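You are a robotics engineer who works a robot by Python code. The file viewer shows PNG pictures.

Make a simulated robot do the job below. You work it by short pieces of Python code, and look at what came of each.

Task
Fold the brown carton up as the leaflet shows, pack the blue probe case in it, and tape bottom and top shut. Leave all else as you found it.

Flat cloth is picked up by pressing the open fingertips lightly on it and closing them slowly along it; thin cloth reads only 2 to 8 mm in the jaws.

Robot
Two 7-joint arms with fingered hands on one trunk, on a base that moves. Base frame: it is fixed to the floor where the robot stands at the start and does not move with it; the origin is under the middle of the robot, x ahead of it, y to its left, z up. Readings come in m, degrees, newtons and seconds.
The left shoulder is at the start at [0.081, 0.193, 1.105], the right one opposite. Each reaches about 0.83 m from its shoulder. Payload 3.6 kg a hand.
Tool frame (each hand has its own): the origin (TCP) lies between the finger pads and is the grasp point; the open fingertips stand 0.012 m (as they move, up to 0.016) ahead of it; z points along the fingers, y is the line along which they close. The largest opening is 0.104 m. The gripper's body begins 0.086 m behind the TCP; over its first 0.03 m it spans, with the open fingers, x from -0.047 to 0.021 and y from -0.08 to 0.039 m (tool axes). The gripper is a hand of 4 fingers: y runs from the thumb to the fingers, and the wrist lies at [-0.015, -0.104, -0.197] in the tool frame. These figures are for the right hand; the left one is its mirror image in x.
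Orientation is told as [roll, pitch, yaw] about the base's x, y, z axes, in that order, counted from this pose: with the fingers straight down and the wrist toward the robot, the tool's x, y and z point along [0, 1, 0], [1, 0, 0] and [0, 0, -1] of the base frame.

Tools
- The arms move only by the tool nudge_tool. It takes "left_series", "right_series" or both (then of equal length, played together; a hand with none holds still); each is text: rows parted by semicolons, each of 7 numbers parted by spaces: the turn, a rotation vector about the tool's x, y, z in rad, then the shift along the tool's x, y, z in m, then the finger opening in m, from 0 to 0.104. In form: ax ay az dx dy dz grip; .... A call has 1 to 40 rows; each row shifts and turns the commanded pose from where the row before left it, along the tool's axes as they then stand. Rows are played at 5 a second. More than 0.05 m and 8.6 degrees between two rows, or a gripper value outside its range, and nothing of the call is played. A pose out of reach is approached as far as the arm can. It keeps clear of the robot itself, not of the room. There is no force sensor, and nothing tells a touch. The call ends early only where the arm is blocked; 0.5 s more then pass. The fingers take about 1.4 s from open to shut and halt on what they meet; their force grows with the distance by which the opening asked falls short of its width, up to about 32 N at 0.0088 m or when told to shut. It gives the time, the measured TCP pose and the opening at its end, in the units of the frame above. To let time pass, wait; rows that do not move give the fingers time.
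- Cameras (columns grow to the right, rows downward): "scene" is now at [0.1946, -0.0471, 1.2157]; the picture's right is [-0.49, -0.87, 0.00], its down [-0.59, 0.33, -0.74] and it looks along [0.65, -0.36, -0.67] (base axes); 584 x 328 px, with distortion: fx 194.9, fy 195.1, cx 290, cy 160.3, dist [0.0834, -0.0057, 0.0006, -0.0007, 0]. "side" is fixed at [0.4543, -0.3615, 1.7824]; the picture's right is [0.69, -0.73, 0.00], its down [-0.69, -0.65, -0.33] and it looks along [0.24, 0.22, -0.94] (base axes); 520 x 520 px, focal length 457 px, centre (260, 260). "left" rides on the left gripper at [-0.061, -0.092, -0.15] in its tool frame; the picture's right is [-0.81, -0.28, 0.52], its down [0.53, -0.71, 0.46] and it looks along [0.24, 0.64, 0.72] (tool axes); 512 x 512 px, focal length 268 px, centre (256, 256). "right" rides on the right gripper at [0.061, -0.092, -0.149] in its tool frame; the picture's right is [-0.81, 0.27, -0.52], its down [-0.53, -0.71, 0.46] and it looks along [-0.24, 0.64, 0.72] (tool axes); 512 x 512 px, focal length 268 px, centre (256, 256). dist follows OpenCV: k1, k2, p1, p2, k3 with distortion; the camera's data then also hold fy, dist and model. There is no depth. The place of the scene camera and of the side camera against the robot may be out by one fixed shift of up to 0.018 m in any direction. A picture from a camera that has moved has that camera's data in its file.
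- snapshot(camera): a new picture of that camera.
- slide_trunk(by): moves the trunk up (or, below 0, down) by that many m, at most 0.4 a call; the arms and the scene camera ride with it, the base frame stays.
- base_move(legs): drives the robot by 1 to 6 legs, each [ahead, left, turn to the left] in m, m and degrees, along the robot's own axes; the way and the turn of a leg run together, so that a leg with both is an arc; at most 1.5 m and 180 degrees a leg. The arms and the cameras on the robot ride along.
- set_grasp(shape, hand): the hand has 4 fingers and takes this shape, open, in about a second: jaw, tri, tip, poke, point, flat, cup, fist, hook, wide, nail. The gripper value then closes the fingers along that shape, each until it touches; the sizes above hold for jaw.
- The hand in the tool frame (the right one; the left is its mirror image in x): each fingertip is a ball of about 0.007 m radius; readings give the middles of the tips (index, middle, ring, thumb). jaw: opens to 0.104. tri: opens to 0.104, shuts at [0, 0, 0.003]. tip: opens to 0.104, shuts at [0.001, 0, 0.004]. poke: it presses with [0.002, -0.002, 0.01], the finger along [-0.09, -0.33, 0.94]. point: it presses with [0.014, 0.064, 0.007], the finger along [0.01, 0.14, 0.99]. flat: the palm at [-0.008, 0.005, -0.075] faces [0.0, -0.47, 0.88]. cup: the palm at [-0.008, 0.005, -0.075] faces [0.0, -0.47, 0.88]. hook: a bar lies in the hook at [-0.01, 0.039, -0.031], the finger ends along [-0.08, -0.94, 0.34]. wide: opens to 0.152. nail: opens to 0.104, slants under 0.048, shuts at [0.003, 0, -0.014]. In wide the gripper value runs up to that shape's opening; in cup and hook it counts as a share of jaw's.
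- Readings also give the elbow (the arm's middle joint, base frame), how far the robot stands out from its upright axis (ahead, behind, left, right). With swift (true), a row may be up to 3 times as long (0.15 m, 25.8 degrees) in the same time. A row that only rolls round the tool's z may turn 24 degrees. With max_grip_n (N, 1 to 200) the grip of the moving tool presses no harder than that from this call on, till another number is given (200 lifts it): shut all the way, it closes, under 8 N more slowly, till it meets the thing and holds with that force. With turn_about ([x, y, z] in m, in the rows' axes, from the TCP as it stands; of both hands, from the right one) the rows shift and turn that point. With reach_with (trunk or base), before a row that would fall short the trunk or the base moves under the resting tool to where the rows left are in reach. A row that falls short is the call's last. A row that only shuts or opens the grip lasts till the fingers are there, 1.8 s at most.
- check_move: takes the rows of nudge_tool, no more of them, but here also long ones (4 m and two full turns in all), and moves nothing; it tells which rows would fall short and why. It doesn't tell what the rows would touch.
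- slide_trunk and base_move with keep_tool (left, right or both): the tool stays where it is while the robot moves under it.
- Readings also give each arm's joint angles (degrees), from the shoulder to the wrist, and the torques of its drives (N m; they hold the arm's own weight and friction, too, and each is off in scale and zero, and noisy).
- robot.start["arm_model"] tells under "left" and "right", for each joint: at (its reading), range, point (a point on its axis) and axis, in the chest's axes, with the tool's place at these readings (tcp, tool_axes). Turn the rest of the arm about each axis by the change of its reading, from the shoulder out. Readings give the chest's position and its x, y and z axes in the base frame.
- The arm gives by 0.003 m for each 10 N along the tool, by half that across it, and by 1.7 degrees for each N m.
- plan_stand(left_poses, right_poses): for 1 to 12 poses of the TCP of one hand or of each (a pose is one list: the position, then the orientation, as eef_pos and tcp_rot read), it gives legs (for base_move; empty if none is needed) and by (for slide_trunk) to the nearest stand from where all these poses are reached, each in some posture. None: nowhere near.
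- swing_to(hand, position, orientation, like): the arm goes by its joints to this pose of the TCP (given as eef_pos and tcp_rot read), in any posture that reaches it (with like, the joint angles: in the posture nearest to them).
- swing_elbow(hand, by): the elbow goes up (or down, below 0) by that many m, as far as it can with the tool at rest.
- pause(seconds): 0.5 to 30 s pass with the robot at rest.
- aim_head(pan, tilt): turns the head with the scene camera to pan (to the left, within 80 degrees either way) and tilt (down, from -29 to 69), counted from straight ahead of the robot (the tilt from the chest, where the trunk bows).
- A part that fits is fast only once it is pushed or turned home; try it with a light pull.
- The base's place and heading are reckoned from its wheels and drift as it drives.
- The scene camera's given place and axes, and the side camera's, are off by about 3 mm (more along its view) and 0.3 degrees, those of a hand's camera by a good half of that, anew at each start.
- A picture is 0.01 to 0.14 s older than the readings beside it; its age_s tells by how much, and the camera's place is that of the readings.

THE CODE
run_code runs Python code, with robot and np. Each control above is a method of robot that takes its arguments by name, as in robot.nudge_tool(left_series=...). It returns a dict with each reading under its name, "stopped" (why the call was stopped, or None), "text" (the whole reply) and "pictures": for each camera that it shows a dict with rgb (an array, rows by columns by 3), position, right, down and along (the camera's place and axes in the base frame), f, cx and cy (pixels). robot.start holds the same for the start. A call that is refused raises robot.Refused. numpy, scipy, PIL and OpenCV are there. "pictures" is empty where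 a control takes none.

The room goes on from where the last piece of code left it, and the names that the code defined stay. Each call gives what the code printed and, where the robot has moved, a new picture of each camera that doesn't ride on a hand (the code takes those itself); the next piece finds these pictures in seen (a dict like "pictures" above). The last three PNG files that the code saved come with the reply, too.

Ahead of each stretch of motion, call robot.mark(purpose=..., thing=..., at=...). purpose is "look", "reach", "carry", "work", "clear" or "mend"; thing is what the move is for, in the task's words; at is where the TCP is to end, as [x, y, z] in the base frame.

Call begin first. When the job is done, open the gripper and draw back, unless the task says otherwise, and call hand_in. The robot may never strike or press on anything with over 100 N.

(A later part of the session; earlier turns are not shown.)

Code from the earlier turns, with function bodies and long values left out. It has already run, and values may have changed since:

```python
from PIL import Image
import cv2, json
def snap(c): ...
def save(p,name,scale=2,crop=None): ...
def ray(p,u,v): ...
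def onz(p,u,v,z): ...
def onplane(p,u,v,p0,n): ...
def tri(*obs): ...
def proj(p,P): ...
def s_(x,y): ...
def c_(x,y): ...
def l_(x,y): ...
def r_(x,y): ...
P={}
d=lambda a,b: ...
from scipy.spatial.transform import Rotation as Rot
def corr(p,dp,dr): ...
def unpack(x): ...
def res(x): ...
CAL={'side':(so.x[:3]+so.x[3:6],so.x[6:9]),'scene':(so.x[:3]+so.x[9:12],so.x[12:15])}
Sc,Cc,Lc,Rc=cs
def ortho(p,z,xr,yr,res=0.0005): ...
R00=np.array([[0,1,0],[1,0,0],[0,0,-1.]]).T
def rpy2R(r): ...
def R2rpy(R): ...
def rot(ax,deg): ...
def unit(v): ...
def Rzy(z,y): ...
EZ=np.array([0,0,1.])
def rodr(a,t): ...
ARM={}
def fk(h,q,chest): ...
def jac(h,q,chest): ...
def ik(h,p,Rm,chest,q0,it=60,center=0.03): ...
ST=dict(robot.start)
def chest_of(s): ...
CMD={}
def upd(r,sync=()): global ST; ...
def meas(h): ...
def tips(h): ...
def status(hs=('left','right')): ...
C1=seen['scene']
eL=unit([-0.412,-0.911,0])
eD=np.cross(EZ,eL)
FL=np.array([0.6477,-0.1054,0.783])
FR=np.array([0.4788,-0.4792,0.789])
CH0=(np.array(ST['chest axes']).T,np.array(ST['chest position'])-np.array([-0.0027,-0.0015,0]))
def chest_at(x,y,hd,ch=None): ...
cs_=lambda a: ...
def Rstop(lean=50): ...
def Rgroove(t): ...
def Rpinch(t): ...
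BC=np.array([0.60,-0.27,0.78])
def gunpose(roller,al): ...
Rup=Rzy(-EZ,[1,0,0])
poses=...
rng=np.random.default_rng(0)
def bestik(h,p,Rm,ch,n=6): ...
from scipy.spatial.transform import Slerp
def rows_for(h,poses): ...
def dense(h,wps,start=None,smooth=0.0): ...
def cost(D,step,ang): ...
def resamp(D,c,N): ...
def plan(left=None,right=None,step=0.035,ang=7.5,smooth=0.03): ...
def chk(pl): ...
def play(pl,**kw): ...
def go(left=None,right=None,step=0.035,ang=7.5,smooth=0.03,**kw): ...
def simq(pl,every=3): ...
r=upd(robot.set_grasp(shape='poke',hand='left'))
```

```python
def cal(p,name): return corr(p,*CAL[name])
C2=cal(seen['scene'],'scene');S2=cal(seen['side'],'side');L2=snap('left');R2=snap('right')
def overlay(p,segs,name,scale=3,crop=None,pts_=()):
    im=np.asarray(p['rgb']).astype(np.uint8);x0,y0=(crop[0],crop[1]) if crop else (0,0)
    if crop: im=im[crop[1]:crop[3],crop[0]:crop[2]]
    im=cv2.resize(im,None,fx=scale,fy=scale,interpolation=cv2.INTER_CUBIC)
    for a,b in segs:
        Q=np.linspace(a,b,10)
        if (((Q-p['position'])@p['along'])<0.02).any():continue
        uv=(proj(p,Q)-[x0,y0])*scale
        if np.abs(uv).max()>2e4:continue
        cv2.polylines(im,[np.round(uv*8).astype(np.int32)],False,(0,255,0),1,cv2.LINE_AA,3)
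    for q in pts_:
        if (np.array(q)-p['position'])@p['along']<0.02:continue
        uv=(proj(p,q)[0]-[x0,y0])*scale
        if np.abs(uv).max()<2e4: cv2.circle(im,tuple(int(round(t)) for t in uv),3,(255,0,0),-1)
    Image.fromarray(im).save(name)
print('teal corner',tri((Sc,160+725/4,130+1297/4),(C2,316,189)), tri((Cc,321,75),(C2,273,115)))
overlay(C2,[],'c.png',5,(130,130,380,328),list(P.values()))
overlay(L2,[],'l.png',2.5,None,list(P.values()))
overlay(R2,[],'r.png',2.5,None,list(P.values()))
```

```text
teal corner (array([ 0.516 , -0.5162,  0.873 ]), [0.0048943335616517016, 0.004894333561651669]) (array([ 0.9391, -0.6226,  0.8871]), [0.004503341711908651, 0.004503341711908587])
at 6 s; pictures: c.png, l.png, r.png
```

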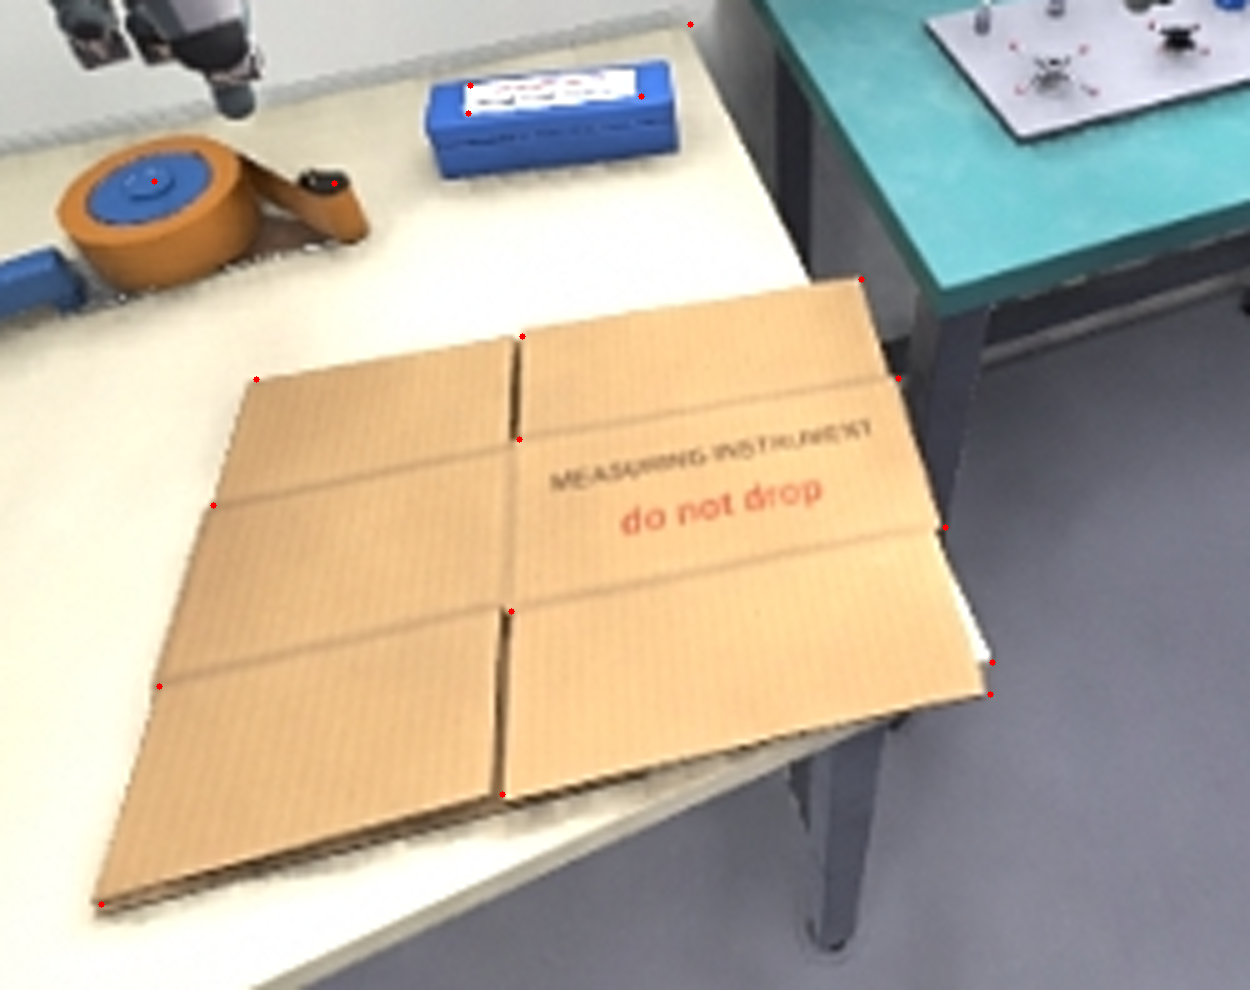

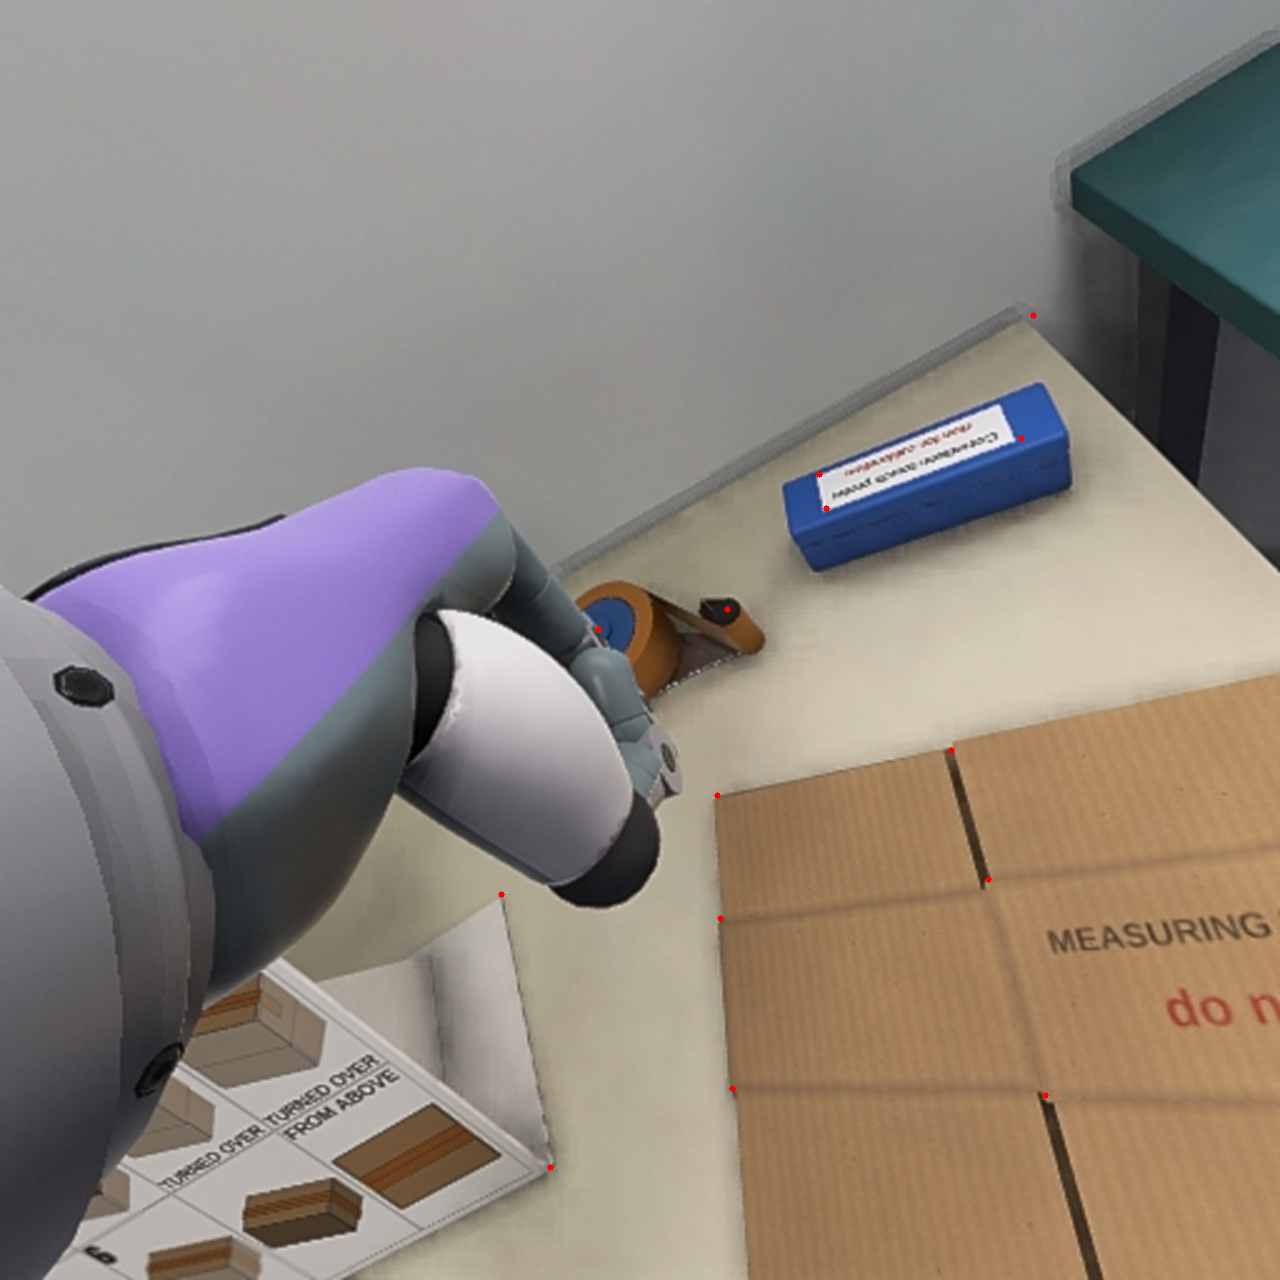

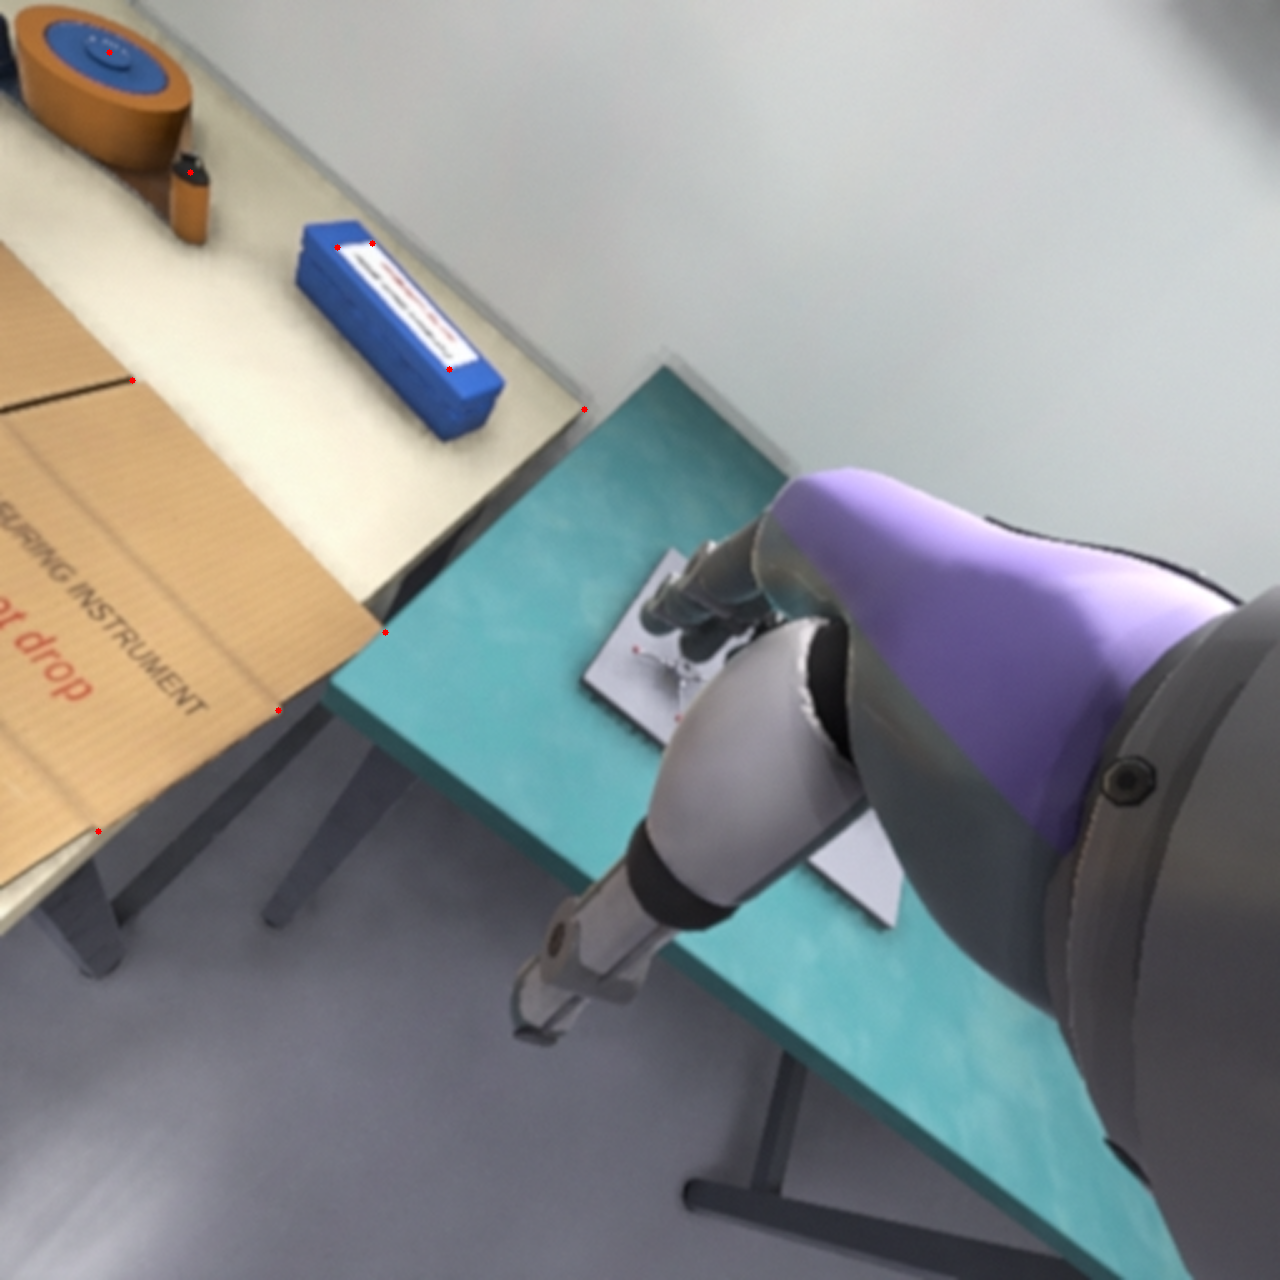

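```python
def hand_spheres(h,g,shape='jaw'):
    S=[];m=1 if h=='right' else -1
    if shape=='poke':
        T=[[0.002,0.003,0.003],[-0.0102,-0.0035,-0.041],[-0.025,-0.007,-0.052]];th=[0.0105,0,-0.039]
    else:
        a=g/2+0.0075;T=[[0.006,a,0.004],[-0.011,a,0.004],[-0.028,a,0]];th=[0,-a,0.003]
    for t in T:
        t=np.array(t);k=np.array([t[0],0.026,-0.072]);mid=(t+k)/2+np.array([0,0.016*(1-min(g,0.104)/0.2),0])
        S+=[(t,0.007),((t+mid)/2,0.009),(mid,0.01),((k+mid)/2,0.01),(k,0.013)]
    th=np.array(th);tb=np.array([0.0,-0.028,-0.075]);tm=(th+tb)/2+[0,-0.012,0]
    S+=[(th,0.007),((th+tm)/2,0.009),(tm,0.013),(tb,0.021)]
    for x in(-0.024,0.0):S+=[((x,0.012,-0.09),0.023),((x,-0.012,-0.105),0.024)]
    S+=[((-0.015,-0.035,-0.115),0.033),((-0.015,-0.062,-0.143),0.043),((-0.015,-0.104,-0.197),0.058),((0.063,-0.097,-0.155),0.024),((0.03,-0.085,-0.152),0.014)]
    return np.array([np.array(s[0])*[m,1,1] for s in S]),np.array([s[1] for s in S])
def hs_world(h,p,Rm,g,shape='jaw'):
    c,r=hand_spheres(h,g,shape);return c@Rm.T+p,r
def boxd(Q,c,Rb,half):
    d=np.abs((Q-c)@Rb)-half;return np.linalg.norm(np.maximum(d,0),axis=1)+np.minimum(d.max(1),0)
TZ=0.780;Rtab=rot(EZ,-14.4)
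OBS={'table':(np.array([0.375,-0.45,TZ-0.015])+Rtab@[0.3,0.6,0],Rtab,np.array([0.3,0.6,0.015])),
'teal':(np.array([0.512,-0.52,0.585])+Rtab@[0.22,-0.5,0],Rtab,np.array([0.22,0.5,0.3]))}
lb=np.array([0.619,0.055,0.782]);lt=np.array([0.7738,0.0466,1.041]);lw=unit([0.062,1,0]);lu=unit(lt-lb)
OBS['leaflet']=((lb+lt)/2+0.22*lw,np.stack([lw,lu,np.cross(lw,lu)],1),np.array([0.22,0.152,0.003]))
OBS['case']=(np.array([0.868,-0.424,0.81]),rot(EZ,-25),np.array([0.031,0.095,0.03]))
def clear(pl,shapes={},obs=None,arms=True):
    obs=obs or OBS;N=len(next(iter(pl.values())));best={};ch=chest_of(ST);qs={h:np.array(ST[h+'_joint angles']) for h in CMD}
    for i in range(N):
        W={}
        for h in CMD:
            p,Rm,g=pl[h][i] if h in pl else CMD[h];c,r=hs_world(h,p,Rm,g,shapes.get(h,ST[h+'_shape']))
            if arms:
                qs[h],e,m,pt=ik(h,p,Rm,ch,qs[h],12)
                c=np.vstack([c,np.linspace(pt[5],pt[3],6)[1:]]);r=np.concatenate([r,[0.055]*5])
            W[h]=(c,r)
            if h in pl:
                for k,o in obs.items():
                    dd=boxd(c,*o)-r;j=dd.argmin()
                    if (h,k) not in best or dd[j]<best[h,k][0]:best[h,k]=(dd[j],i,j)
        dd=np.linalg.norm(W['left'][0][:,None]-W['right'][0][None],axis=2)-W['left'][1][:,None]-W['right'][1][None]
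        if('l','r') not in best or dd.min()<best['l','r'][0]:best['l','r']=(dd.min(),i,tuple(int(t) for t in np.unravel_index(dd.argmin(),dd.shape)))
    for k,v in best.items():
        if v[0]<0.06:print('  clear',k,'%.3f row %d sphere %s'%v)
def drawsph(p,name,scale=2,crop=None):
    im=np.asarray(p['rgb']).astype(np.uint8);x0,y0=(crop[0],crop[1]) if crop else (0,0)
    if crop: im=im[crop[1]:crop[3],crop[0]:crop[2]]
    im=cv2.resize(im,None,fx=scale,fy=scale,interpolation=cv2.INTER_CUBIC)
    for h in CMD:
        c,r=hs_world(h,*meas(h),ST[h+'_finger_gap'],ST[h+'_shape'])
        for q,rr in zip(c,r):
            z=(q-p['position'])@p['along']
            if z<0.03:continue
            uv=(proj(p,q)[0]-[x0,y0])*scale
            if np.abs(uv).max()<1e4:cv2.circle(im,tuple(int(t) for t in uv),int(rr/z*p['f']*scale),(0,255,0),1)
    Image.fromarray(im).save(name)
drawsph(C2,'c.png',2.5);drawsph(S2,'s.png',4,(50,180,320,360))
RS=rot(eL,8)@Rstop(50)
print('wrist off',RS@[0.015,-0.104,-0.197],'cam',RS@[-0.061,-0.092,-0.15])
RS=rot(eL,-8)@Rstop(50)
print('wrist off',RS@[0.015,-0.104,-0.197],'cam',RS@[-0.061,-0.092,-0.15])
```

```text
wrist off [-0.0423  0.1953  0.0995] cam [-0.07    0.1147  0.1289]
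wrist off [-0.0131  0.1821  0.1285] cam [-0.0337  0.0983  0.1546]
at 6 s; pictures: c.png, s.png
```

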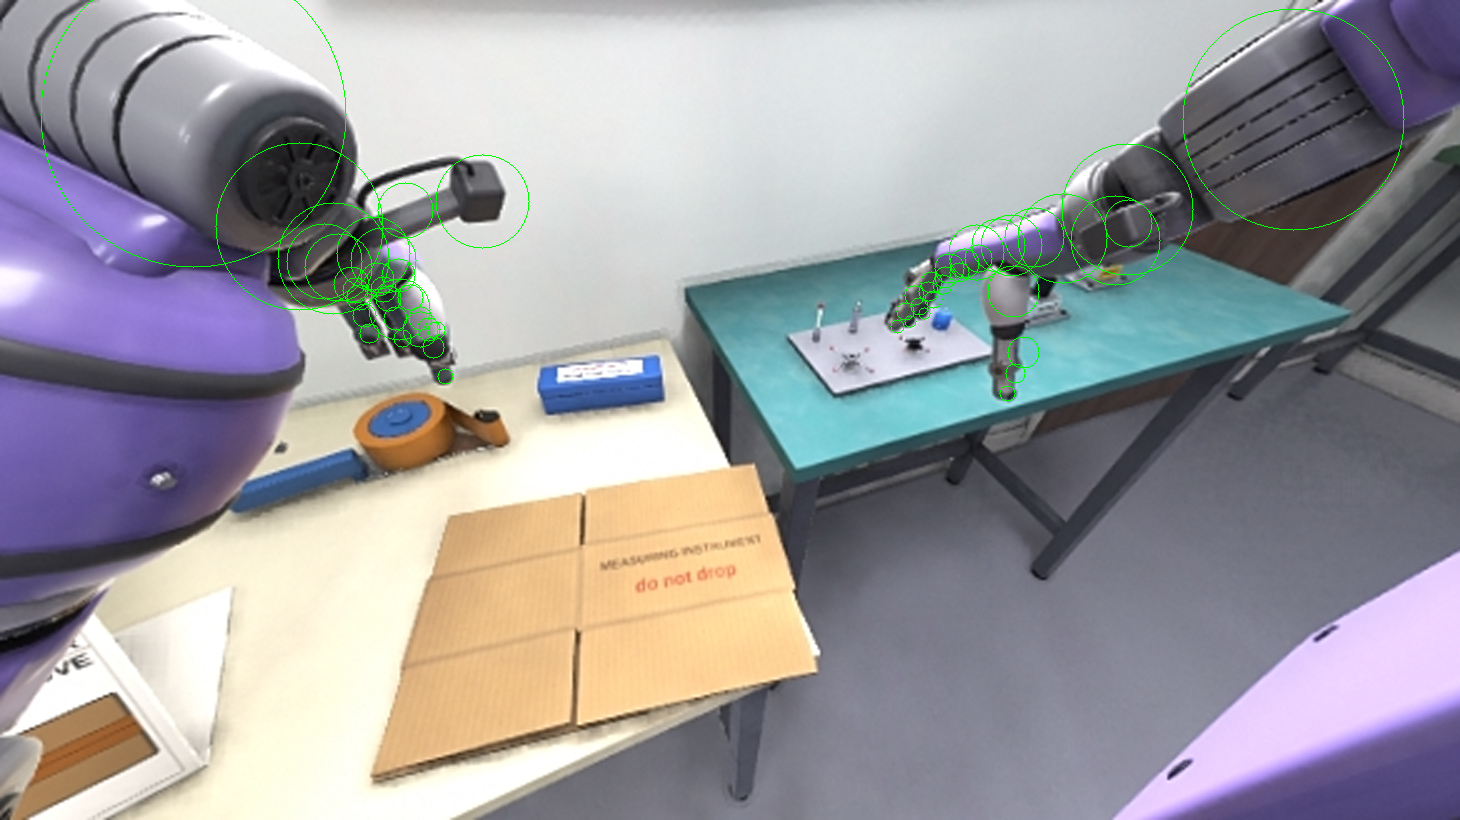

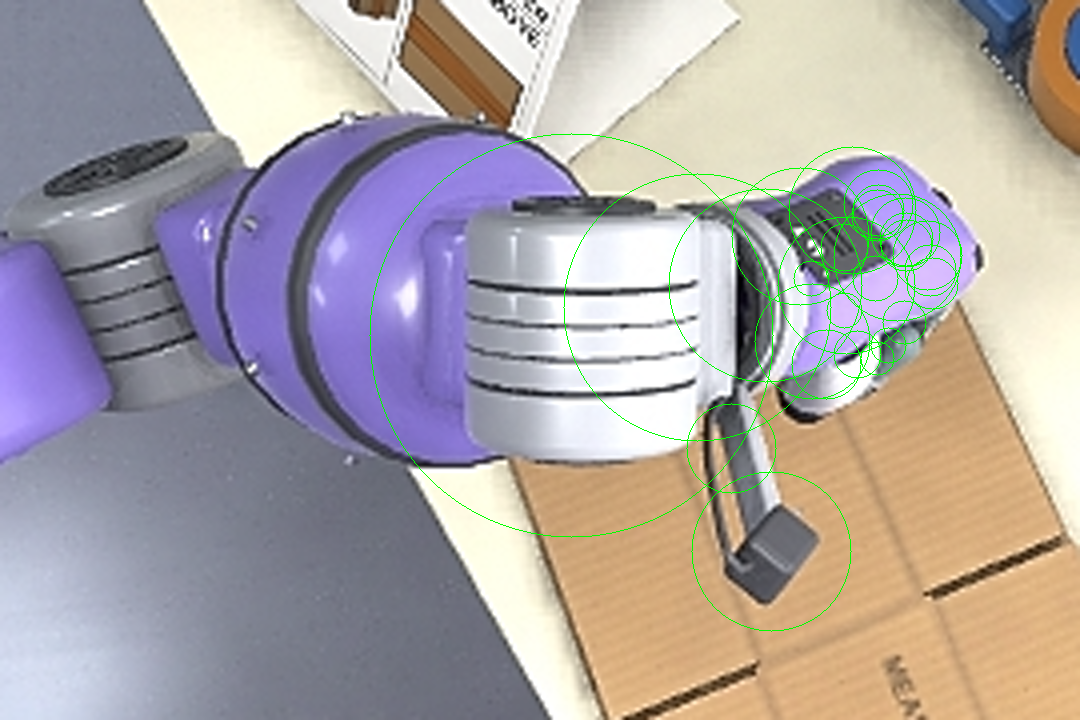

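```python
_hs=hand_spheres
def hand_spheres(h,g,shape='jaw'):
    c,r=_hs(h,g,shape);r=r.copy();r[-3]=0.05;r[-2]=0.019;return c,r
RS=rot(eL,8)@Rstop(50)
CMD['left'][2]=0.0
pl=plan(left=[(FL-0.02*eD-0.03*eL+0.035*EZ,RS,0.0)],
        right=[([0.40,-0.56,0.93],Rot.from_matrix(CMD['right'][1]).__class__.from_matrix(Slerp([0,1],Rot.from_matrix([CMD['right'][1],Rgroove(25)]))(0.65).as_matrix()).as_matrix(),0.0),(FR-0.015*eD+0.035*eL+0.018*EZ,Rgroove(25),0.0)])
chk(pl);clear(pl);simq(pl,4)
```

```text
check 17 rows: right hand would fall short: row 16, 17 (row 16: joint 2, 7 at its end (1 is at the shoulder); short by 0.008 m and 2.0 degrees; another posture of the arm reaches the last pose; with reach_with the robot looks for a place from which the rows are in reach)
left fingertips at the last pose, as now bent (base frame): [[0.643, -0.074, 0.817], [0.652, -0.031, 0.836], [0.657, -0.014, 0.831], [0.648, -0.047, 0.851]]
right fingertips at the last pose, as now bent (base frame): [[0.448, -0.527, 0.754], [0.433, -0.52, 0.753], [0.416, -0.516, 0.754], [0.462, -0.48, 0.86]]
  clear ('left', 'table') 0.031 row 16 sphere 0
  clear ('left', 'leaflet') -0.004 row 16 sphere 23
  clear ('right', 'table') 0.030 row 16 sphere 5
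  clear ('right', 'teal') 0.050 row 16 sphere 0
left 0 [ 0.63  -0.216  1.066] e 0.000 m 23 [104.  25. -74. 106.  51. -92.  74.] el [0.48 0.1  1.19] wr [ 0.53 -0.18  1.26]
left 4 [ 0.633 -0.179  1.004] e 0.000 m 33 [ 96.  40. -77. 111.  50. -68.  72.] el [0.44 0.18 1.16] wr [ 0.54 -0.09  1.19]
left 8 [ 0.636 -0.143  0.942] e 0.000 m 37 [ 81.  50. -72. 107.  55. -44.  59.] el [0.39 0.22 1.12] wr [ 0.56 -0.01  1.11]
left 12 [ 0.639 -0.106  0.88 ] e 0.000 m 51 [ 70.  52. -70.  93.  91. -25.  17.] el [0.36 0.24 1.09] wr [0.58 0.06 1.02]
left 16 [ 0.642 -0.07   0.818] e 0.000 m 50 [ 48.  36. -34.  66. 114. -49. -30.] el [0.33 0.18 1.01] wr [0.6  0.13 0.92]
right 0 [ 0.432 -0.603  1.049] e 0.000 m 2 [ 18. 145. -37. 127.  16.   3. 122.] el [ 0.16 -0.56  1.47] wr [ 0.33 -0.61  1.25]
right 4 [ 0.419 -0.586  1.002] e 0.000 m 2 [  6. 145. -35. 124.  24.   6. 142.] el [ 0.21 -0.56  1.46] wr [ 0.35 -0.61  1.21]
right 8 [ 0.407 -0.569  0.954] e 0.000 m 2 [ -8. 145. -35. 120.  43.  14. 149.] el [ 0.26 -0.56  1.43] wr [ 0.35 -0.63  1.16]
right 12 [ 0.417 -0.542  0.89 ] e 0.000 m 2 [-28. 145. -28. 113.  60.  25. 160.] el [ 0.32 -0.57  1.37] wr [ 0.36 -0.63  1.09]
right 16 [ 0.451 -0.505  0.807] e 0.038 m 0 [-54. 147. -19. 100.  76.  39. 172.] el [ 0.37 -0.56  1.26] wr [ 0.37 -0.63  0.98]
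at 6 s; pictures: scene, side
```

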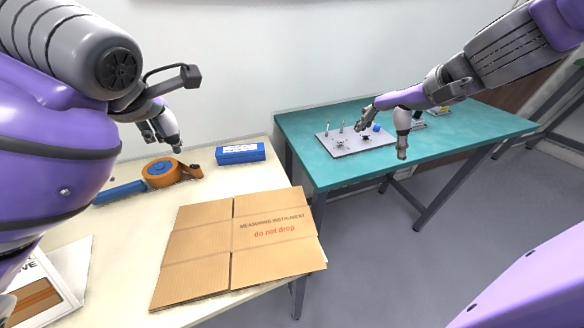

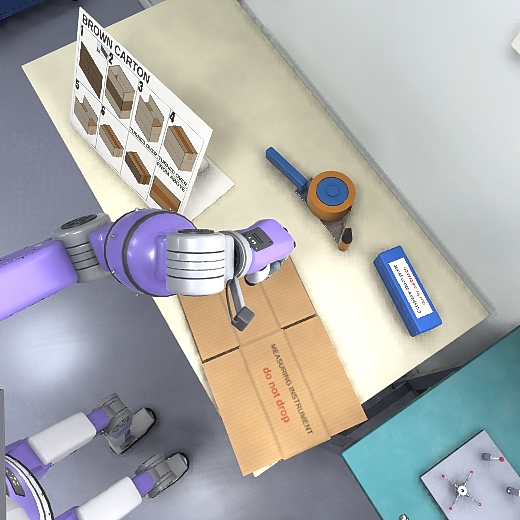

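```python
Lb,Wb,Hb,Fb=0.24,0.17,0.101,0.083
def lying(phi,F0=None):
    F0=FL if F0 is None else F0
    c,s=cs_(phi);w=c*eL+s*EZ;o={}
    def pan(a,dirv,ln): return (a+dirv*ln/2,np.stack([dirv,eD,np.cross(dirv,eD)],1),np.array([ln/2,Hb/2+Fb,0.002]))
    o['wl']=pan(F0,w,Wb);o['wt']=pan(F0+Wb*w,eL,Lb);o['wr']=pan(F0+Lb*eL,w,Wb);o['wb']=pan(F0,eL,Lb)
    return o
tipb=FL-0.025*eD-0.0065*eL;tipb[2]=TZ+0.007
c,r=hand_spheres('left',0,'poke');tl=c[0]
for phi in(100,110,120):
    o=lying(phi);out=[]
    for yaw in range(-60,61,10):
      for lean in range(10,70,5):
        for pit in range(-10,70,5):
            Rm=rot(eL,pit)@Rstop(lean)@rot([0,0,1],yaw)
            Q=(c-tl)@Rm.T+tipb
            wr=Q[-3]
            d1=(boxd(Q,*OBS['leaflet'])-r).min();d2=(Q[2:,2]-r[2:]-TZ).min();d3=(boxd(Q[2:],*o['wl'])-r[2:]).min()
            out.append((min(d1-0.01,d2,d3),yaw,lean,pit,d1,d2,d3,*wr))
    out.sort(reverse=True);print(phi);print(np.round(np.array(out[:6]),3))
```

```text
100
[[  0.014 -20.     45.     20.      0.024   0.016   0.014   0.54    0.09    0.897]
 [  0.013 -20.     45.     25.      0.023   0.013   0.014   0.532   0.093   0.883]
 [  0.013 -30.     50.      5.      0.024   0.013   0.013   0.576   0.075   0.936]
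 [  0.011 -30.     45.     30.      0.026   0.011   0.014   0.518   0.086   0.883]
 [  0.011 -10.     40.     35.      0.026   0.013   0.011   0.518   0.1     0.851]
 [  0.011 -30.     50.     10.      0.023   0.013   0.011   0.565   0.08    0.925]]
110
[[  0.008 -20.     45.     35.      0.021   0.008   0.008   0.519   0.099   0.854]
 [  0.007 -30.     45.     35.      0.025   0.008   0.007   0.511   0.089   0.867]
 [  0.007 -30.     50.     30.      0.019   0.007   0.01    0.529   0.096   0.873]
 [  0.007 -10.     45.     30.      0.018   0.011   0.007   0.535   0.107   0.856]
 [  0.007 -10.     45.     35.      0.017   0.007   0.008   0.53    0.109   0.842]
 [  0.007 -20.     45.     30.      0.022   0.011   0.007   0.525   0.096   0.869]]
120
[[  0.004 -20.     50.     35.      0.014   0.004   0.004   0.53    0.108   0.844]
 [  0.003 -30.     50.     35.      0.018   0.005   0.003   0.522   0.099   0.859]
 [  0.003 -30.     55.     30.      0.013   0.003   0.006   0.539   0.106   0.863]
 [  0.003 -20.     50.     30.      0.016   0.007   0.003   0.536   0.106   0.859]
 [  0.002 -30.     50.     30.      0.019   0.007   0.002   0.529   0.096   0.873]
 [  0.002 -40.     50.     40.      0.02    0.003   0.002   0.511   0.092   0.858]]
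at 6 s; pictures: none, as the robot has not moved
```

```python
RS=rot(eL,25)@Rstop(45)@rot([0,0,1],-20)
def gro(phi,off=0.0):
    c,s=cs_(phi);t=np.interp(phi,[0,55,90,120],[25,25,40,55])
    p=FL-0.015*eD+(Lb+Wb*c)*eL+Wb*s*EZ
    Rm=Rgroove(t);return p-Rm[:,2]*0.008,Rm,0.0
def boxpose_lying(): return FL+0.12*eL+0.085*EZ,np.stack([-eL,-EZ,-eD],1)
Bl=(FL+0.12*eL+0.085*EZ,np.stack([-eL,np.cross(-eD,-eL),-eD],1))
Bs=(np.array([0.62,-0.27,TZ+0.134]),rot(EZ,5))
def inbox(B,p,Rm): return B[0]+B[1]@p,B[1]@Rm
def tipup(s):
    Rm=Bl[1]@Rot.from_rotvec(s*Rot.from_matrix(Bl[1].T@Bs[1]).as_rotvec()).as_matrix()
    return Bl[0]+s*(Bs[0]-Bl[0])+EZ*0.06*np.sin(np.pi*s),Rm
seqR=[gro(p) for p in range(0,101,10)]
seqR+=dense('right',[(*inbox(Bl,[-0.12,0,0.17],R00),0.05)],start=gro(90))[::15]
seqR+=[(*inbox(tipup(s),[-0.12,0,0.095],R00),0) for s in np.linspace(0,1,15)]
ch=chest_of(ST)
for q0 in([32,68,-44,91,-71,40,-77],[32,68,-44,91,109,-40,103]):
    q=np.array(q0,float);print(q0)
    for i,(p,Rm,g) in enumerate(seqR):
        q,e,m,pt=ik('right',p,Rm,ch,q,25)
        if i%2==0:print(i,np.round(p,2),'e %.3f m %.0f'%(e,m),np.round(q),'el',np.round(pt[3],2),'wr',np.round(pt[5],2))
seqL=[(tipb,RS,0)]+dense('left',[(*inbox(Bl,[0.12,0,0.17],R00),0.05)],start=(tipb,RS,0))[::15]+[(*inbox(tipup(s),[0.12,0,0.095],R00),0) for s in np.linspace(0,1,15)]
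for q0 in([48,36,-34,66,114,-49,-30],[48,36,-34,66,-66,49,150]):
    q=np.array(q0,float);print(q0)
    for i,(p,Rm,g) in enumerate(seqL):
        q,e,m,pt=ik('left',p,Rm,ch,q,25)
        if i%2==0:print(i,np.round(p,2),'e %.3f m %.0f'%(e,m),np.round(q),'el',np.round(pt[3],2),'wr',np.round(pt[5],2))
```

```text
127. -87.   6. -20.] el [-0.03 -0.47  0.99] wr [ 0.22 -0.35  0.92]
32 [ 0.41 -0.26  0.88] e 0.000 m 20 [-23.  11. -16. 124. -60.  14. -49.] el [-0.07 -0.39  0.99] wr [ 0.2  -0.32  0.9 ]
34 [ 0.4  -0.26  0.87] e 0.000 m 24 [-27.   2. -16. 120. -38.  18. -69.] el [-0.08 -0.34  1.  ] wr [ 0.18 -0.29  0.89]
36 [ 0.46 -0.28  0.87] e 0.000 m 26 [-16.   3. -16. 116. -22.  11. -75.] el [-0.03 -0.35  0.97] wr [ 0.24 -0.3   0.88]
38 [ 0.46 -0.28  0.91] e 0.000 m 14 [-19.  -2. -20. 130. -25.  -7. -68.] el [-0.05 -0.32  0.98] wr [ 0.24 -0.27  0.95]
40 [ 0.46 -0.27  0.95] e 0.000 m 4 [-12.   3. -32. 140. -44. -35. -40.] el [-0.02 -0.34  0.96] wr [ 0.25 -0.25  1.02]
42 [ 0.46 -0.27  0.98] e 0.034 m 0 [  5.   7. -43. 144. -43. -67. -28.] el [ 0.06 -0.37  0.92] wr [ 0.27 -0.23  1.07]
44 [ 0.47 -0.26  1.  ] e 0.057 m 0 [ 16.  -1. -42. 144. -37. -88. -26.] el [ 0.13 -0.33  0.92] wr [ 0.31 -0.23  1.12]
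46 [ 0.47 -0.26  1.01] e 0.039 m 0 [  24.  -11.  -33.  144.  -31. -102.  -25.] el [ 0.18 -0.28  0.93] wr [ 0.34 -0.24  1.16]
48 [ 0.49 -0.27  1.01] e 0.000 m 0 [  32.  -16.  -23.  144.  -24. -113.  -19.] el [ 0.22 -0.27  0.94] wr [ 0.36 -0.27  1.2 ]
50 [ 0.5  -0.28  1.01] e 0.028 m 0 [  38.  -23.   -9.  138.  -21. -115.  -19.] el [ 0.25 -0.24  0.96] wr [ 0.4  -0.31  1.2 ]
[32, 68, -44, 91, 109, -40, 103]
0 [ 0.46 -0.48  0.79] e 0.000 m 46 [ 36.  71. -48.  98.  93. -45. 115.] el [ 0.15 -0.65  1.12] wr [ 0.39 -0.6   0.96]
2 [ 0.47 -0.47  0.84] e 0.000 m 37 [ 36.  77. -44. 107.  93. -48. 123.] el [ 0.15 -0.66  1.15] wr [ 0.4  -0.59  1.02]
4 [ 0.48 -0.44  0.9 ] e 0.000 m 29 [ 41.  78. -41. 115.  91. -55. 133.] el [ 0.15 -0.66  1.16] wr [ 0.41 -0.56  1.07]
6 [ 0.5  -0.4   0.93] e 0.000 m 24 [ 38.  65. -25. 120.  80. -75. 145.] el [ 0.17 -0.64  1.1 ] wr [ 0.43 -0.51  1.12]
8 [ 0.52 -0.35  0.96] e 0.000 m 15 [ 52.  47. -29. 121.  68. -99. 157.] el [ 0.25 -0.59  1.05] wr [ 0.47 -0.43  1.16]
10 [ 0.54 -0.3   0.96] e 0.000 m 4 [  70.   37.  -48.  115.   65. -105.  168.] el [ 0.32 -0.55  1.07] wr [ 0.5  -0.35  1.17]
12 [ 0.53 -0.32  0.95] e 0.000 m 8 [  54.   40.  -30.  121.   64. -103.  164.] el [ 0.27 -0.56  1.03] wr [ 0.47 -0.4   1.16]
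14 [ 0.52 -0.31  0.95] e 0.000 m 7 [  40.   31.  -15.  124.   60. -105.  165.] el [ 0.23 -0.52  0.98] wr [ 0.45 -0.42  1.13]
16 [ 0.5  -0.31  0.94] e 0.000 m 8 [  29.   21.   -3.  127.   55. -106.  164.] el [ 0.19 -0.47  0.94] wr [ 0.42 -0.43  1.11]
18 [ 0.49 -0.3   0.93] e 0.000 m 9 [  21.   10.    6.  130.   52. -106.  161.] el [ 0.15 -0.42  0.92] wr [ 0.39 -0.44  1.08]
20 [ 0.48 -0.3   0.92] e 0.000 m 11 [  14.   -2.   13.  132.   50. -104.  158.] el [ 0.12 -0.35  0.92] wr [ 0.36 -0.44  1.05]
22 [ 0.47 -0.29  0.92] e 0.000 m 11 [  8. -10.  17. 133.  52. -99. 157.] el [ 0.09 -0.31  0.92] wr [ 0.33 -0.43  1.02]
24 [ 0.46 -0.29  0.91] e 0.000 m 10 [ -0. -13.  17. 133.  57. -88. 158.] el [ 0.05 -0.29  0.94] wr [ 0.3  -0.42  1.  ]
26 [ 0.45 -0.28  0.9 ] e 0.000 m 10 [ -9. -13.  14. 132.  63. -74. 160.] el [ 0.01 -0.28  0.95] wr [ 0.27 -0.4   0.97]
28 [ 0.44 -0.27  0.89] e 0.000 m 11 [-17. -12.   9. 130.  71. -60. 159.] el [-0.03 -0.28  0.97] wr [ 0.24 -0.38  0.94]
30 [ 0.42 -0.27  0.89] e 0.000 m 14 [-23.  -9.   2. 127.  81. -45. 156.] el [-0.06 -0.29  0.99] wr [ 0.22 -0.35  0.92]
32 [ 0.41 -0.26  0.88] e 0.000 m 20 [-23.  12. -16. 124. 122. -13. 129.] el [-0.07 -0.39  0.99] wr [ 0.2  -0.32  0.9 ]
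34 [ 0.4  -0.26  0.87] e 0.000 m 19 [-28.  -4. -12. 120. 128. -22. 122.] el [-0.08 -0.31  1.01] wr [ 0.18 -0.29  0.89]
36 [ 0.46 -0.28  0.87] e 0.000 m 19 [-17.  -4. -11. 116. 129. -16. 130.] el [-0.04 -0.32  0.97] wr [ 0.24 -0.3   0.88]
38 [ 0.46 -0.28  0.91] e 0.000 m 14 [-17.   1. -22. 130. 131.   9. 138.] el [-0.04 -0.34  0.97] wr [ 0.24 -0.27  0.95]
40 [ 0.46 -0.27  0.95] e 0.000 m 4 [-12.   3. -32. 140. 136.  35. 141.] el [-0.02 -0.34  0.96] wr [ 0.25 -0.25  1.02]
42 [ 0.46 -0.27  0.98] e 0.035 m 0 [ -3.  -3. -37. 144. 140.  58. 140.] el [ 0.03 -0.31  0.94] wr [ 0.27 -0.23  1.07]
44 [ 0.47 -0.26  1.  ] e 0.059 m 0 [  9. -10. -38. 144. 142.  81. 144.] el [ 0.09 -0.28  0.93] wr [ 0.3  -0.22  1.12]
46 [ 0.47 -0.26  1.01] e 0.040 m 0 [ 21. -16. -32. 144. 147.  99. 149.] el [ 0.16 -0.26  0.93] wr [ 0.34 -0.24  1.16]
48 [ 0.49 -0.27  1.01] e 0.000 m 0 [ 30. -22. -21. 144. 152. 110. 154.] el [ 0.21 -0.24  0.95] wr [ 0.36 -0.27  1.2 ]
50 [ 0.5  -0.28  1.01] e 0.028 m 0 [ 38. -23.  -9. 138. 158. 115. 161.] el [ 0.25 -0.24  0.96] wr [ 0.4  -0.31  1.2 ]
[48, 36, -34, 66, 114, -49, -30]
0 [ 0.63 -0.09  0.79] e 0.000 m 56 [ 34.  33. -26.  78. 100. -31. -20.] el [0.27 0.17 0.97] wr [0.53 0.09 0.88]
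2 [ 0.62 -0.09  0.79] e 0.000 m 50 [ 26.  27. -15.  83.  92. -32. -17.] el [0.23 0.15 0.95] wr [0.51 0.09 0.88]
4 [ 0.6  -0.08  0.8 ] e 0.000 m 43 [ 15.  20.  -5.  92.  90. -27. -17.] el [0.18 0.13 0.93] wr [0.46 0.08 0.87]
6 [ 0.58 -0.07  0.82] e 0.000 m 36 [  7.  13.   0.  98.  94. -22. -21.] el [0.13 0.1  0.93] wr [0.41 0.07 0.86]
8 [ 0.56 -0.06  0.83] e 0.000 m 26 [ -0.   3.   5. 102. 104. -19. -32.] el [0.09 0.05 0.93] wr [0.37 0.05 0.85]
10 [ 0.54 -0.05  0.84] e 0.000 m 16 [ -5.  -7.   8. 105. 121. -17. -50.] el [0.05 0.01 0.94] wr [0.33 0.02 0.85]
12 [ 0.52 -0.05  0.85] e 0.000 m 6 [ -9. -17.  10. 107. 139. -18. -68.] el [ 0.03 -0.05  0.96] wr [ 0.3  -0.01  0.85]
14 [ 0.5  -0.04  0.86] e 0.012 m 0 [-13. -23.  10. 109. 159. -21. -86.] el [ 0.02 -0.08  0.98] wr [ 0.28 -0.03  0.85]
16 [ 0.57 -0.07  0.9 ] e 0.036 m 0 [ -3. -23.   7. 113. 147.  -5. -85.] el [ 0.07 -0.08  0.96] wr [ 0.35 -0.05  0.9 ]
18 [ 0.6  -0.08  0.96] e 0.000 m 17 [ 12.  20. -27. 127. 131.  52. -49.] el [0.16 0.12 0.93] wr [ 0.38 -0.06  0.99]
20 [ 0.62 -0.1   1.01] e 0.000 m 8 [ 28.  22. -28. 132. 156.  69. -77.] el [0.24 0.12 0.94] wr [ 0.41 -0.06  1.08]
22 [ 0.65 -0.13  1.04] e 0.000 m 2 [  35.  -11.  -10.  128.  162.   76. -128.] el [ 0.26 -0.05  0.94] wr [ 0.46 -0.08  1.15]
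24 [ 0.68 -0.16  1.06] e 0.000 m 4 [  48.  -16.  -10.  117.  160.   87. -140.] el [ 0.32 -0.08  0.97] wr [ 0.51 -0.12  1.19]
26 [ 0.71 -0.2   1.05] e 0.000 m 5 [  60.  -18.  -11.  100.  158.   92. -146.] el [ 0.37 -0.1   1.01] wr [ 0.56 -0.16  1.21]
28 [ 0.73 -0.24  1.03] e 0.000 m 3 [  70.  -20.  -13.   79.  158.   92. -150.] el [ 0.4  -0.11  1.05] wr [ 0.61 -0.22  1.21]
[48, 36, -34, 66, -66, 49, 150]
0 [ 0.63 -0.09  0.79] e 0.000 m 47 [ 52.  47. -64.  78. -22.  14. 125.] el [0.32 0.22 1.03] wr [0.53 0.09 0.88]
2 [ 0.62 -0.09  0.79] e 0.000 m 61 [ 46.  48. -61.  83.   4.  10. 100.] el [0.3  0.23 1.03] wr [0.51 0.09 0.88]
4 [ 0.6  -0.08  0.8 ] e 0.000 m 52 [ 26.  43. -38.  92.  14.   6.  83.] el [0.23 0.22 0.99] wr [0.46 0.08 0.87]
6 [ 0.58 -0.07  0.82] e 0.000 m 46 [ 10.  33. -21.  98.  17.   5.  73.] el [0.16 0.19 0.96] wr [0.41 0.07 0.86]
8 [ 0.56 -0.06  0.83] e 0.000 m 42 [  1.  21. -10. 102.  18.   7.  66.] el [0.11 0.14 0.95] wr [0.37 0.05 0.85]
10 [ 0.54 -0.05  0.84] e 0.000 m 32 [ -6.   9.  -5. 105.  22.  10.  60.] el [0.06 0.08 0.94] wr [0.33 0.02 0.85]
12 [ 0.52 -0.05  0.85] e 0.000 m 24 [-10.   1.  -4. 108.  34.  17.  48.] el [0.03 0.04 0.95] wr [ 0.3  -0.01  0.85]
14 [ 0.5  -0.04  0.86] e 0.000 m 25 [-13.   2. -12. 109.  57.  31.  29.] el [0.02 0.05 0.96] wr [ 0.28 -0.04  0.85]
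16 [ 0.57 -0.07  0.9 ] e 0.000 m 29 [  1.   6. -19. 112.  93.  36. -10.] el [0.09 0.06 0.93] wr [ 0.35 -0.07  0.9 ]
18 [ 0.6  -0.08  0.96] e 0.000 m 17 [ 13.  22. -28. 127. 131.  53. -48.] el [0.16 0.13 0.93] wr [ 0.38 -0.06  0.99]
20 [ 0.62 -0.1   1.01] e 0.000 m 8 [ 28.  22. -28. 132. 156.  69. -77.] el [0.24 0.12 0.94] wr [ 0.41 -0.06  1.08]
22 [ 0.65 -0.13  1.04] e 0.000 m 2 [  35.  -11.  -10.  128.  162.   76. -128.] el [ 0.26 -0.05  0.94] wr [ 0.46 -0.08  1.15]
24 [ 0.68 -0.16  1.06] e 0.000 m 4 [  48.  -16.  -10.  117.  160.   87. -140.] el [ 0.32 -0.08  0.97] wr [ 0.51 -0.12  1.19]
26 [ 0.71 -0.2   1.05] e 0.000 m 5 [  60.  -18.  -11.  100.  158.   92. -146.] el [ 0.37 -0.1   1.01] wr [ 0.56 -0.16  1.21]
28 [ 0.73 -0.24  1.03] e 0.000 m 3 [  70.  -20.  -13.   79.  158.   92. -150.] el [ 0.4  -0.11  1.05] wr [ 0.61 -0.22  1.21]
at 6 s; pictures: none, as the robot has not moved
```

```python
def Rg(t): return rot(EZ,-8)@Rgroove(t)
pre=FR-0.03*eD+0.05*eL+0.07*EZ
q1,e,m,pt=ik('right',pre,Rg(25),ch,[40,75,-55,100,90,-45,110],20,0.0);print(q1,e,m,pt[3])
q0=np.array(ST['right_joint angles'])
for s in np.linspace(0,1,9):
    p,Rm,pt,_=fk('right',q0+s*(q1-q0),ch);c,r=hs_world('right',p,Rm,0.104)
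    print(np.round(p,3),[round((boxd(c,*OBS[k])-r).min(),3) for k in('teal','table')])
pl=plan(left=[(tipb-0.012*eL+0.03*EZ-RS@tl,RS,0.0)])
chk(pl);clear(pl);simq(pl,6)
```

```text
[ 34.8461  90.9348 -52.1296 111.7437 104.2897 -34.0959 120.5038] 2.809738274866814e-16 32.25632799354696 [ 0.1247 -0.6716  1.2156]
[ 0.436 -0.607  1.063] [np.float64(0.167), np.float64(0.297)]
[ 0.443 -0.621  1.048] [np.float64(0.151), np.float64(0.293)]
[ 0.446 -0.631  1.028] [np.float64(0.124), np.float64(0.275)]
[ 0.446 -0.636  1.002] [np.float64(0.088), np.float64(0.255)]
[ 0.443 -0.632  0.971] [np.float64(0.05), np.float64(0.232)]
[ 0.44  -0.617  0.939] [np.float64(0.019), np.float64(0.206)]
[ 0.436 -0.592  0.908] [np.float64(0.025), np.float64(0.172)]
[ 0.433 -0.557  0.88 ] [np.float64(0.049), np.float64(0.119)]
[ 0.431 -0.512  0.859] [np.float64(0.071), np.float64(0.06)]
check 9 rows: every row is in reach
left fingertips at the last pose, as now bent (base frame): [[0.633, -0.078, 0.816], [0.63, -0.034, 0.835], [0.631, -0.016, 0.83], [0.629, -0.05, 0.85]]
  clear ('left', 'table') 0.030 row 8 sphere 0
  clear ('left', 'leaflet') 0.020 row 8 sphere 20
left 0 [ 0.63  -0.208  1.052] e 0.000 m 23 [ 97.  27. -69. 109.  46. -92.  73.] el [0.47 0.11 1.16] wr [ 0.53 -0.16  1.25]
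left 6 [ 0.63  -0.108  0.876] e 0.000 m 41 [ 64.  55. -69. 103.  45. -20.  64.] el [0.34 0.25 1.09] wr [0.53 0.05 1.01]
left 8 [ 0.63  -0.074  0.817] e 0.000 m 42 [  80.   53. -105.   84.   55.   18.   67.] el [0.37 0.24 1.11] wr [0.54 0.1  0.91]
at 6 s; pictures: scene, side
```

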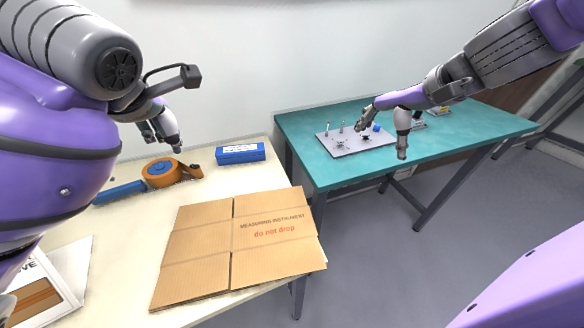

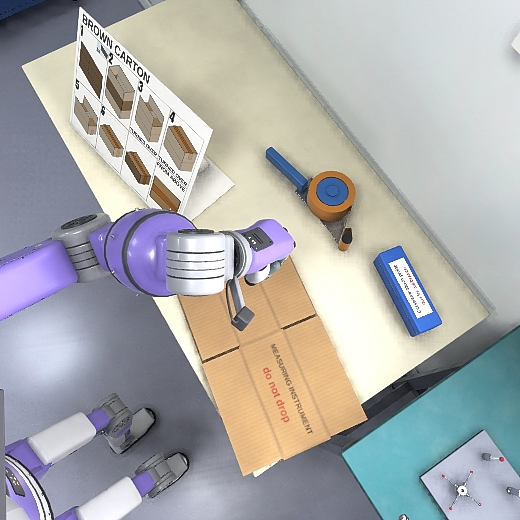

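```python
pre=FR-0.045*eD+0.055*eL+0.10*EZ
q1,e,m,pt=ik('right',pre,Rg(25),ch,[45,72,-55,105,90,-45,115],20,0.0);print(q1,e)
robot.mark(purpose='reach',thing='brown carton',at=list(FR))
r=upd(robot.swing_to(hand='right',position=list(pre),orientation=list(R2rpy(Rg(25))),like=list(q1)),('right',));status()
pl=plan(left=[(tipb-0.008*eL+0.022*EZ-RS@tl,RS,0.0)],right=[(FR-0.015*eD+0.03*eL+0.015*EZ,Rg(25),0.0)])
ok=chk(pl);clear(pl)
if ok:
    play(pl);status()
    L3=snap('left');R3=snap('right')
    overlay(L3,[(P['Lnear'],P['Lfar'])],'l.png',2.5,None,list(P.values()))
    overlay(R3,[(P['Rnear'],P['Rfar'])],'r.png',2.5,None,list(P.values()))
```

```text
[ 37.1837  97.9201 -54.9188 117.5419 108.5367 -32.078  119.5549] 2.248707576008657e-16
left pos [ 0.6297 -0.2247  1.0817] rpy [-0.1  0.  -5.9] err mm [0.  0.2 0.3] deg [0. 0. 0.] gap 0.0
   q [82.3, 5.7, -42.5, 103.1, 21.4, -115.1, 48.5] tau [14.5, -2.04, 3.11, 4.37, -0.3, 0.33, 0.05]
right pos [ 0.4163 -0.5116  0.8888] rpy [  -0.4   65.  -122.7] err mm [0. 0. 0.] deg [0. 0. 0.] gap 0.1036
   q [36.1, 98.7, -53.5, 118.0, 109.4, -31.9, 119.3] tau [5.29, 15.77, 7.11, 0.27, 0.11, 0.21, 0.05]
t 8.1 base [0.1039, -0.1593, -5.8] chest [0.1386, -0.165, 1.2334] [0.9182, -0.0953, -0.3845]
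check 9 rows: every row is in reach
left fingertips at the last pose, as now bent (base frame): [[0.628, -0.081, 0.809], [0.628, -0.035, 0.831], [0.629, -0.018, 0.824], [0.625, -0.049, 0.839]]
right fingertips at the last pose, as now bent (base frame): [[0.446, -0.522, 0.75], [0.431, -0.512, 0.749], [0.415, -0.506, 0.75], [0.466, -0.477, 0.857]]
  clear ('left', 'table') 0.022 row 8 sphere 0
  clear ('left', 'leaflet') 0.021 row 8 sphere 20
  clear ('right', 'table') 0.022 row 8 sphere 10
  clear ('right', 'teal') 0.049 row 8 sphere 0
left pos [ 0.6304 -0.0774  0.8065] rpy [-49.2 -10.2 -10.1] err mm [ 1.9  0.4 -2.4] deg [0.2 0.  0. ] gap 0.0
   q [32.6, 33.9, -22.5, 81.8, 95.6, -33.8, -14.6] tau [9.02, 6.18, 3.32, 6.38, 0.52, 0.17, 0.02]
right pos [ 0.4519 -0.5004  0.8049] rpy [   0.    64.9 -122.4] err mm [-0.9 -0.   0.9] deg [-0.1  0.1 -0.1] gap 0.0087
   q [35.6, 78.9, -52.4, 103.0, 95.5, -36.7, 122.8] tau [6.91, 15.93, 7.02, 1.49, 0.16, 0.4, 0.08]
t 10.3 base [0.1039, -0.1593, -5.8] chest [0.1373, -0.1653, 1.2361] [0.9207, -0.0956, -0.3784]
at 10 s; pictures: scene, side, l.png, r.png
```

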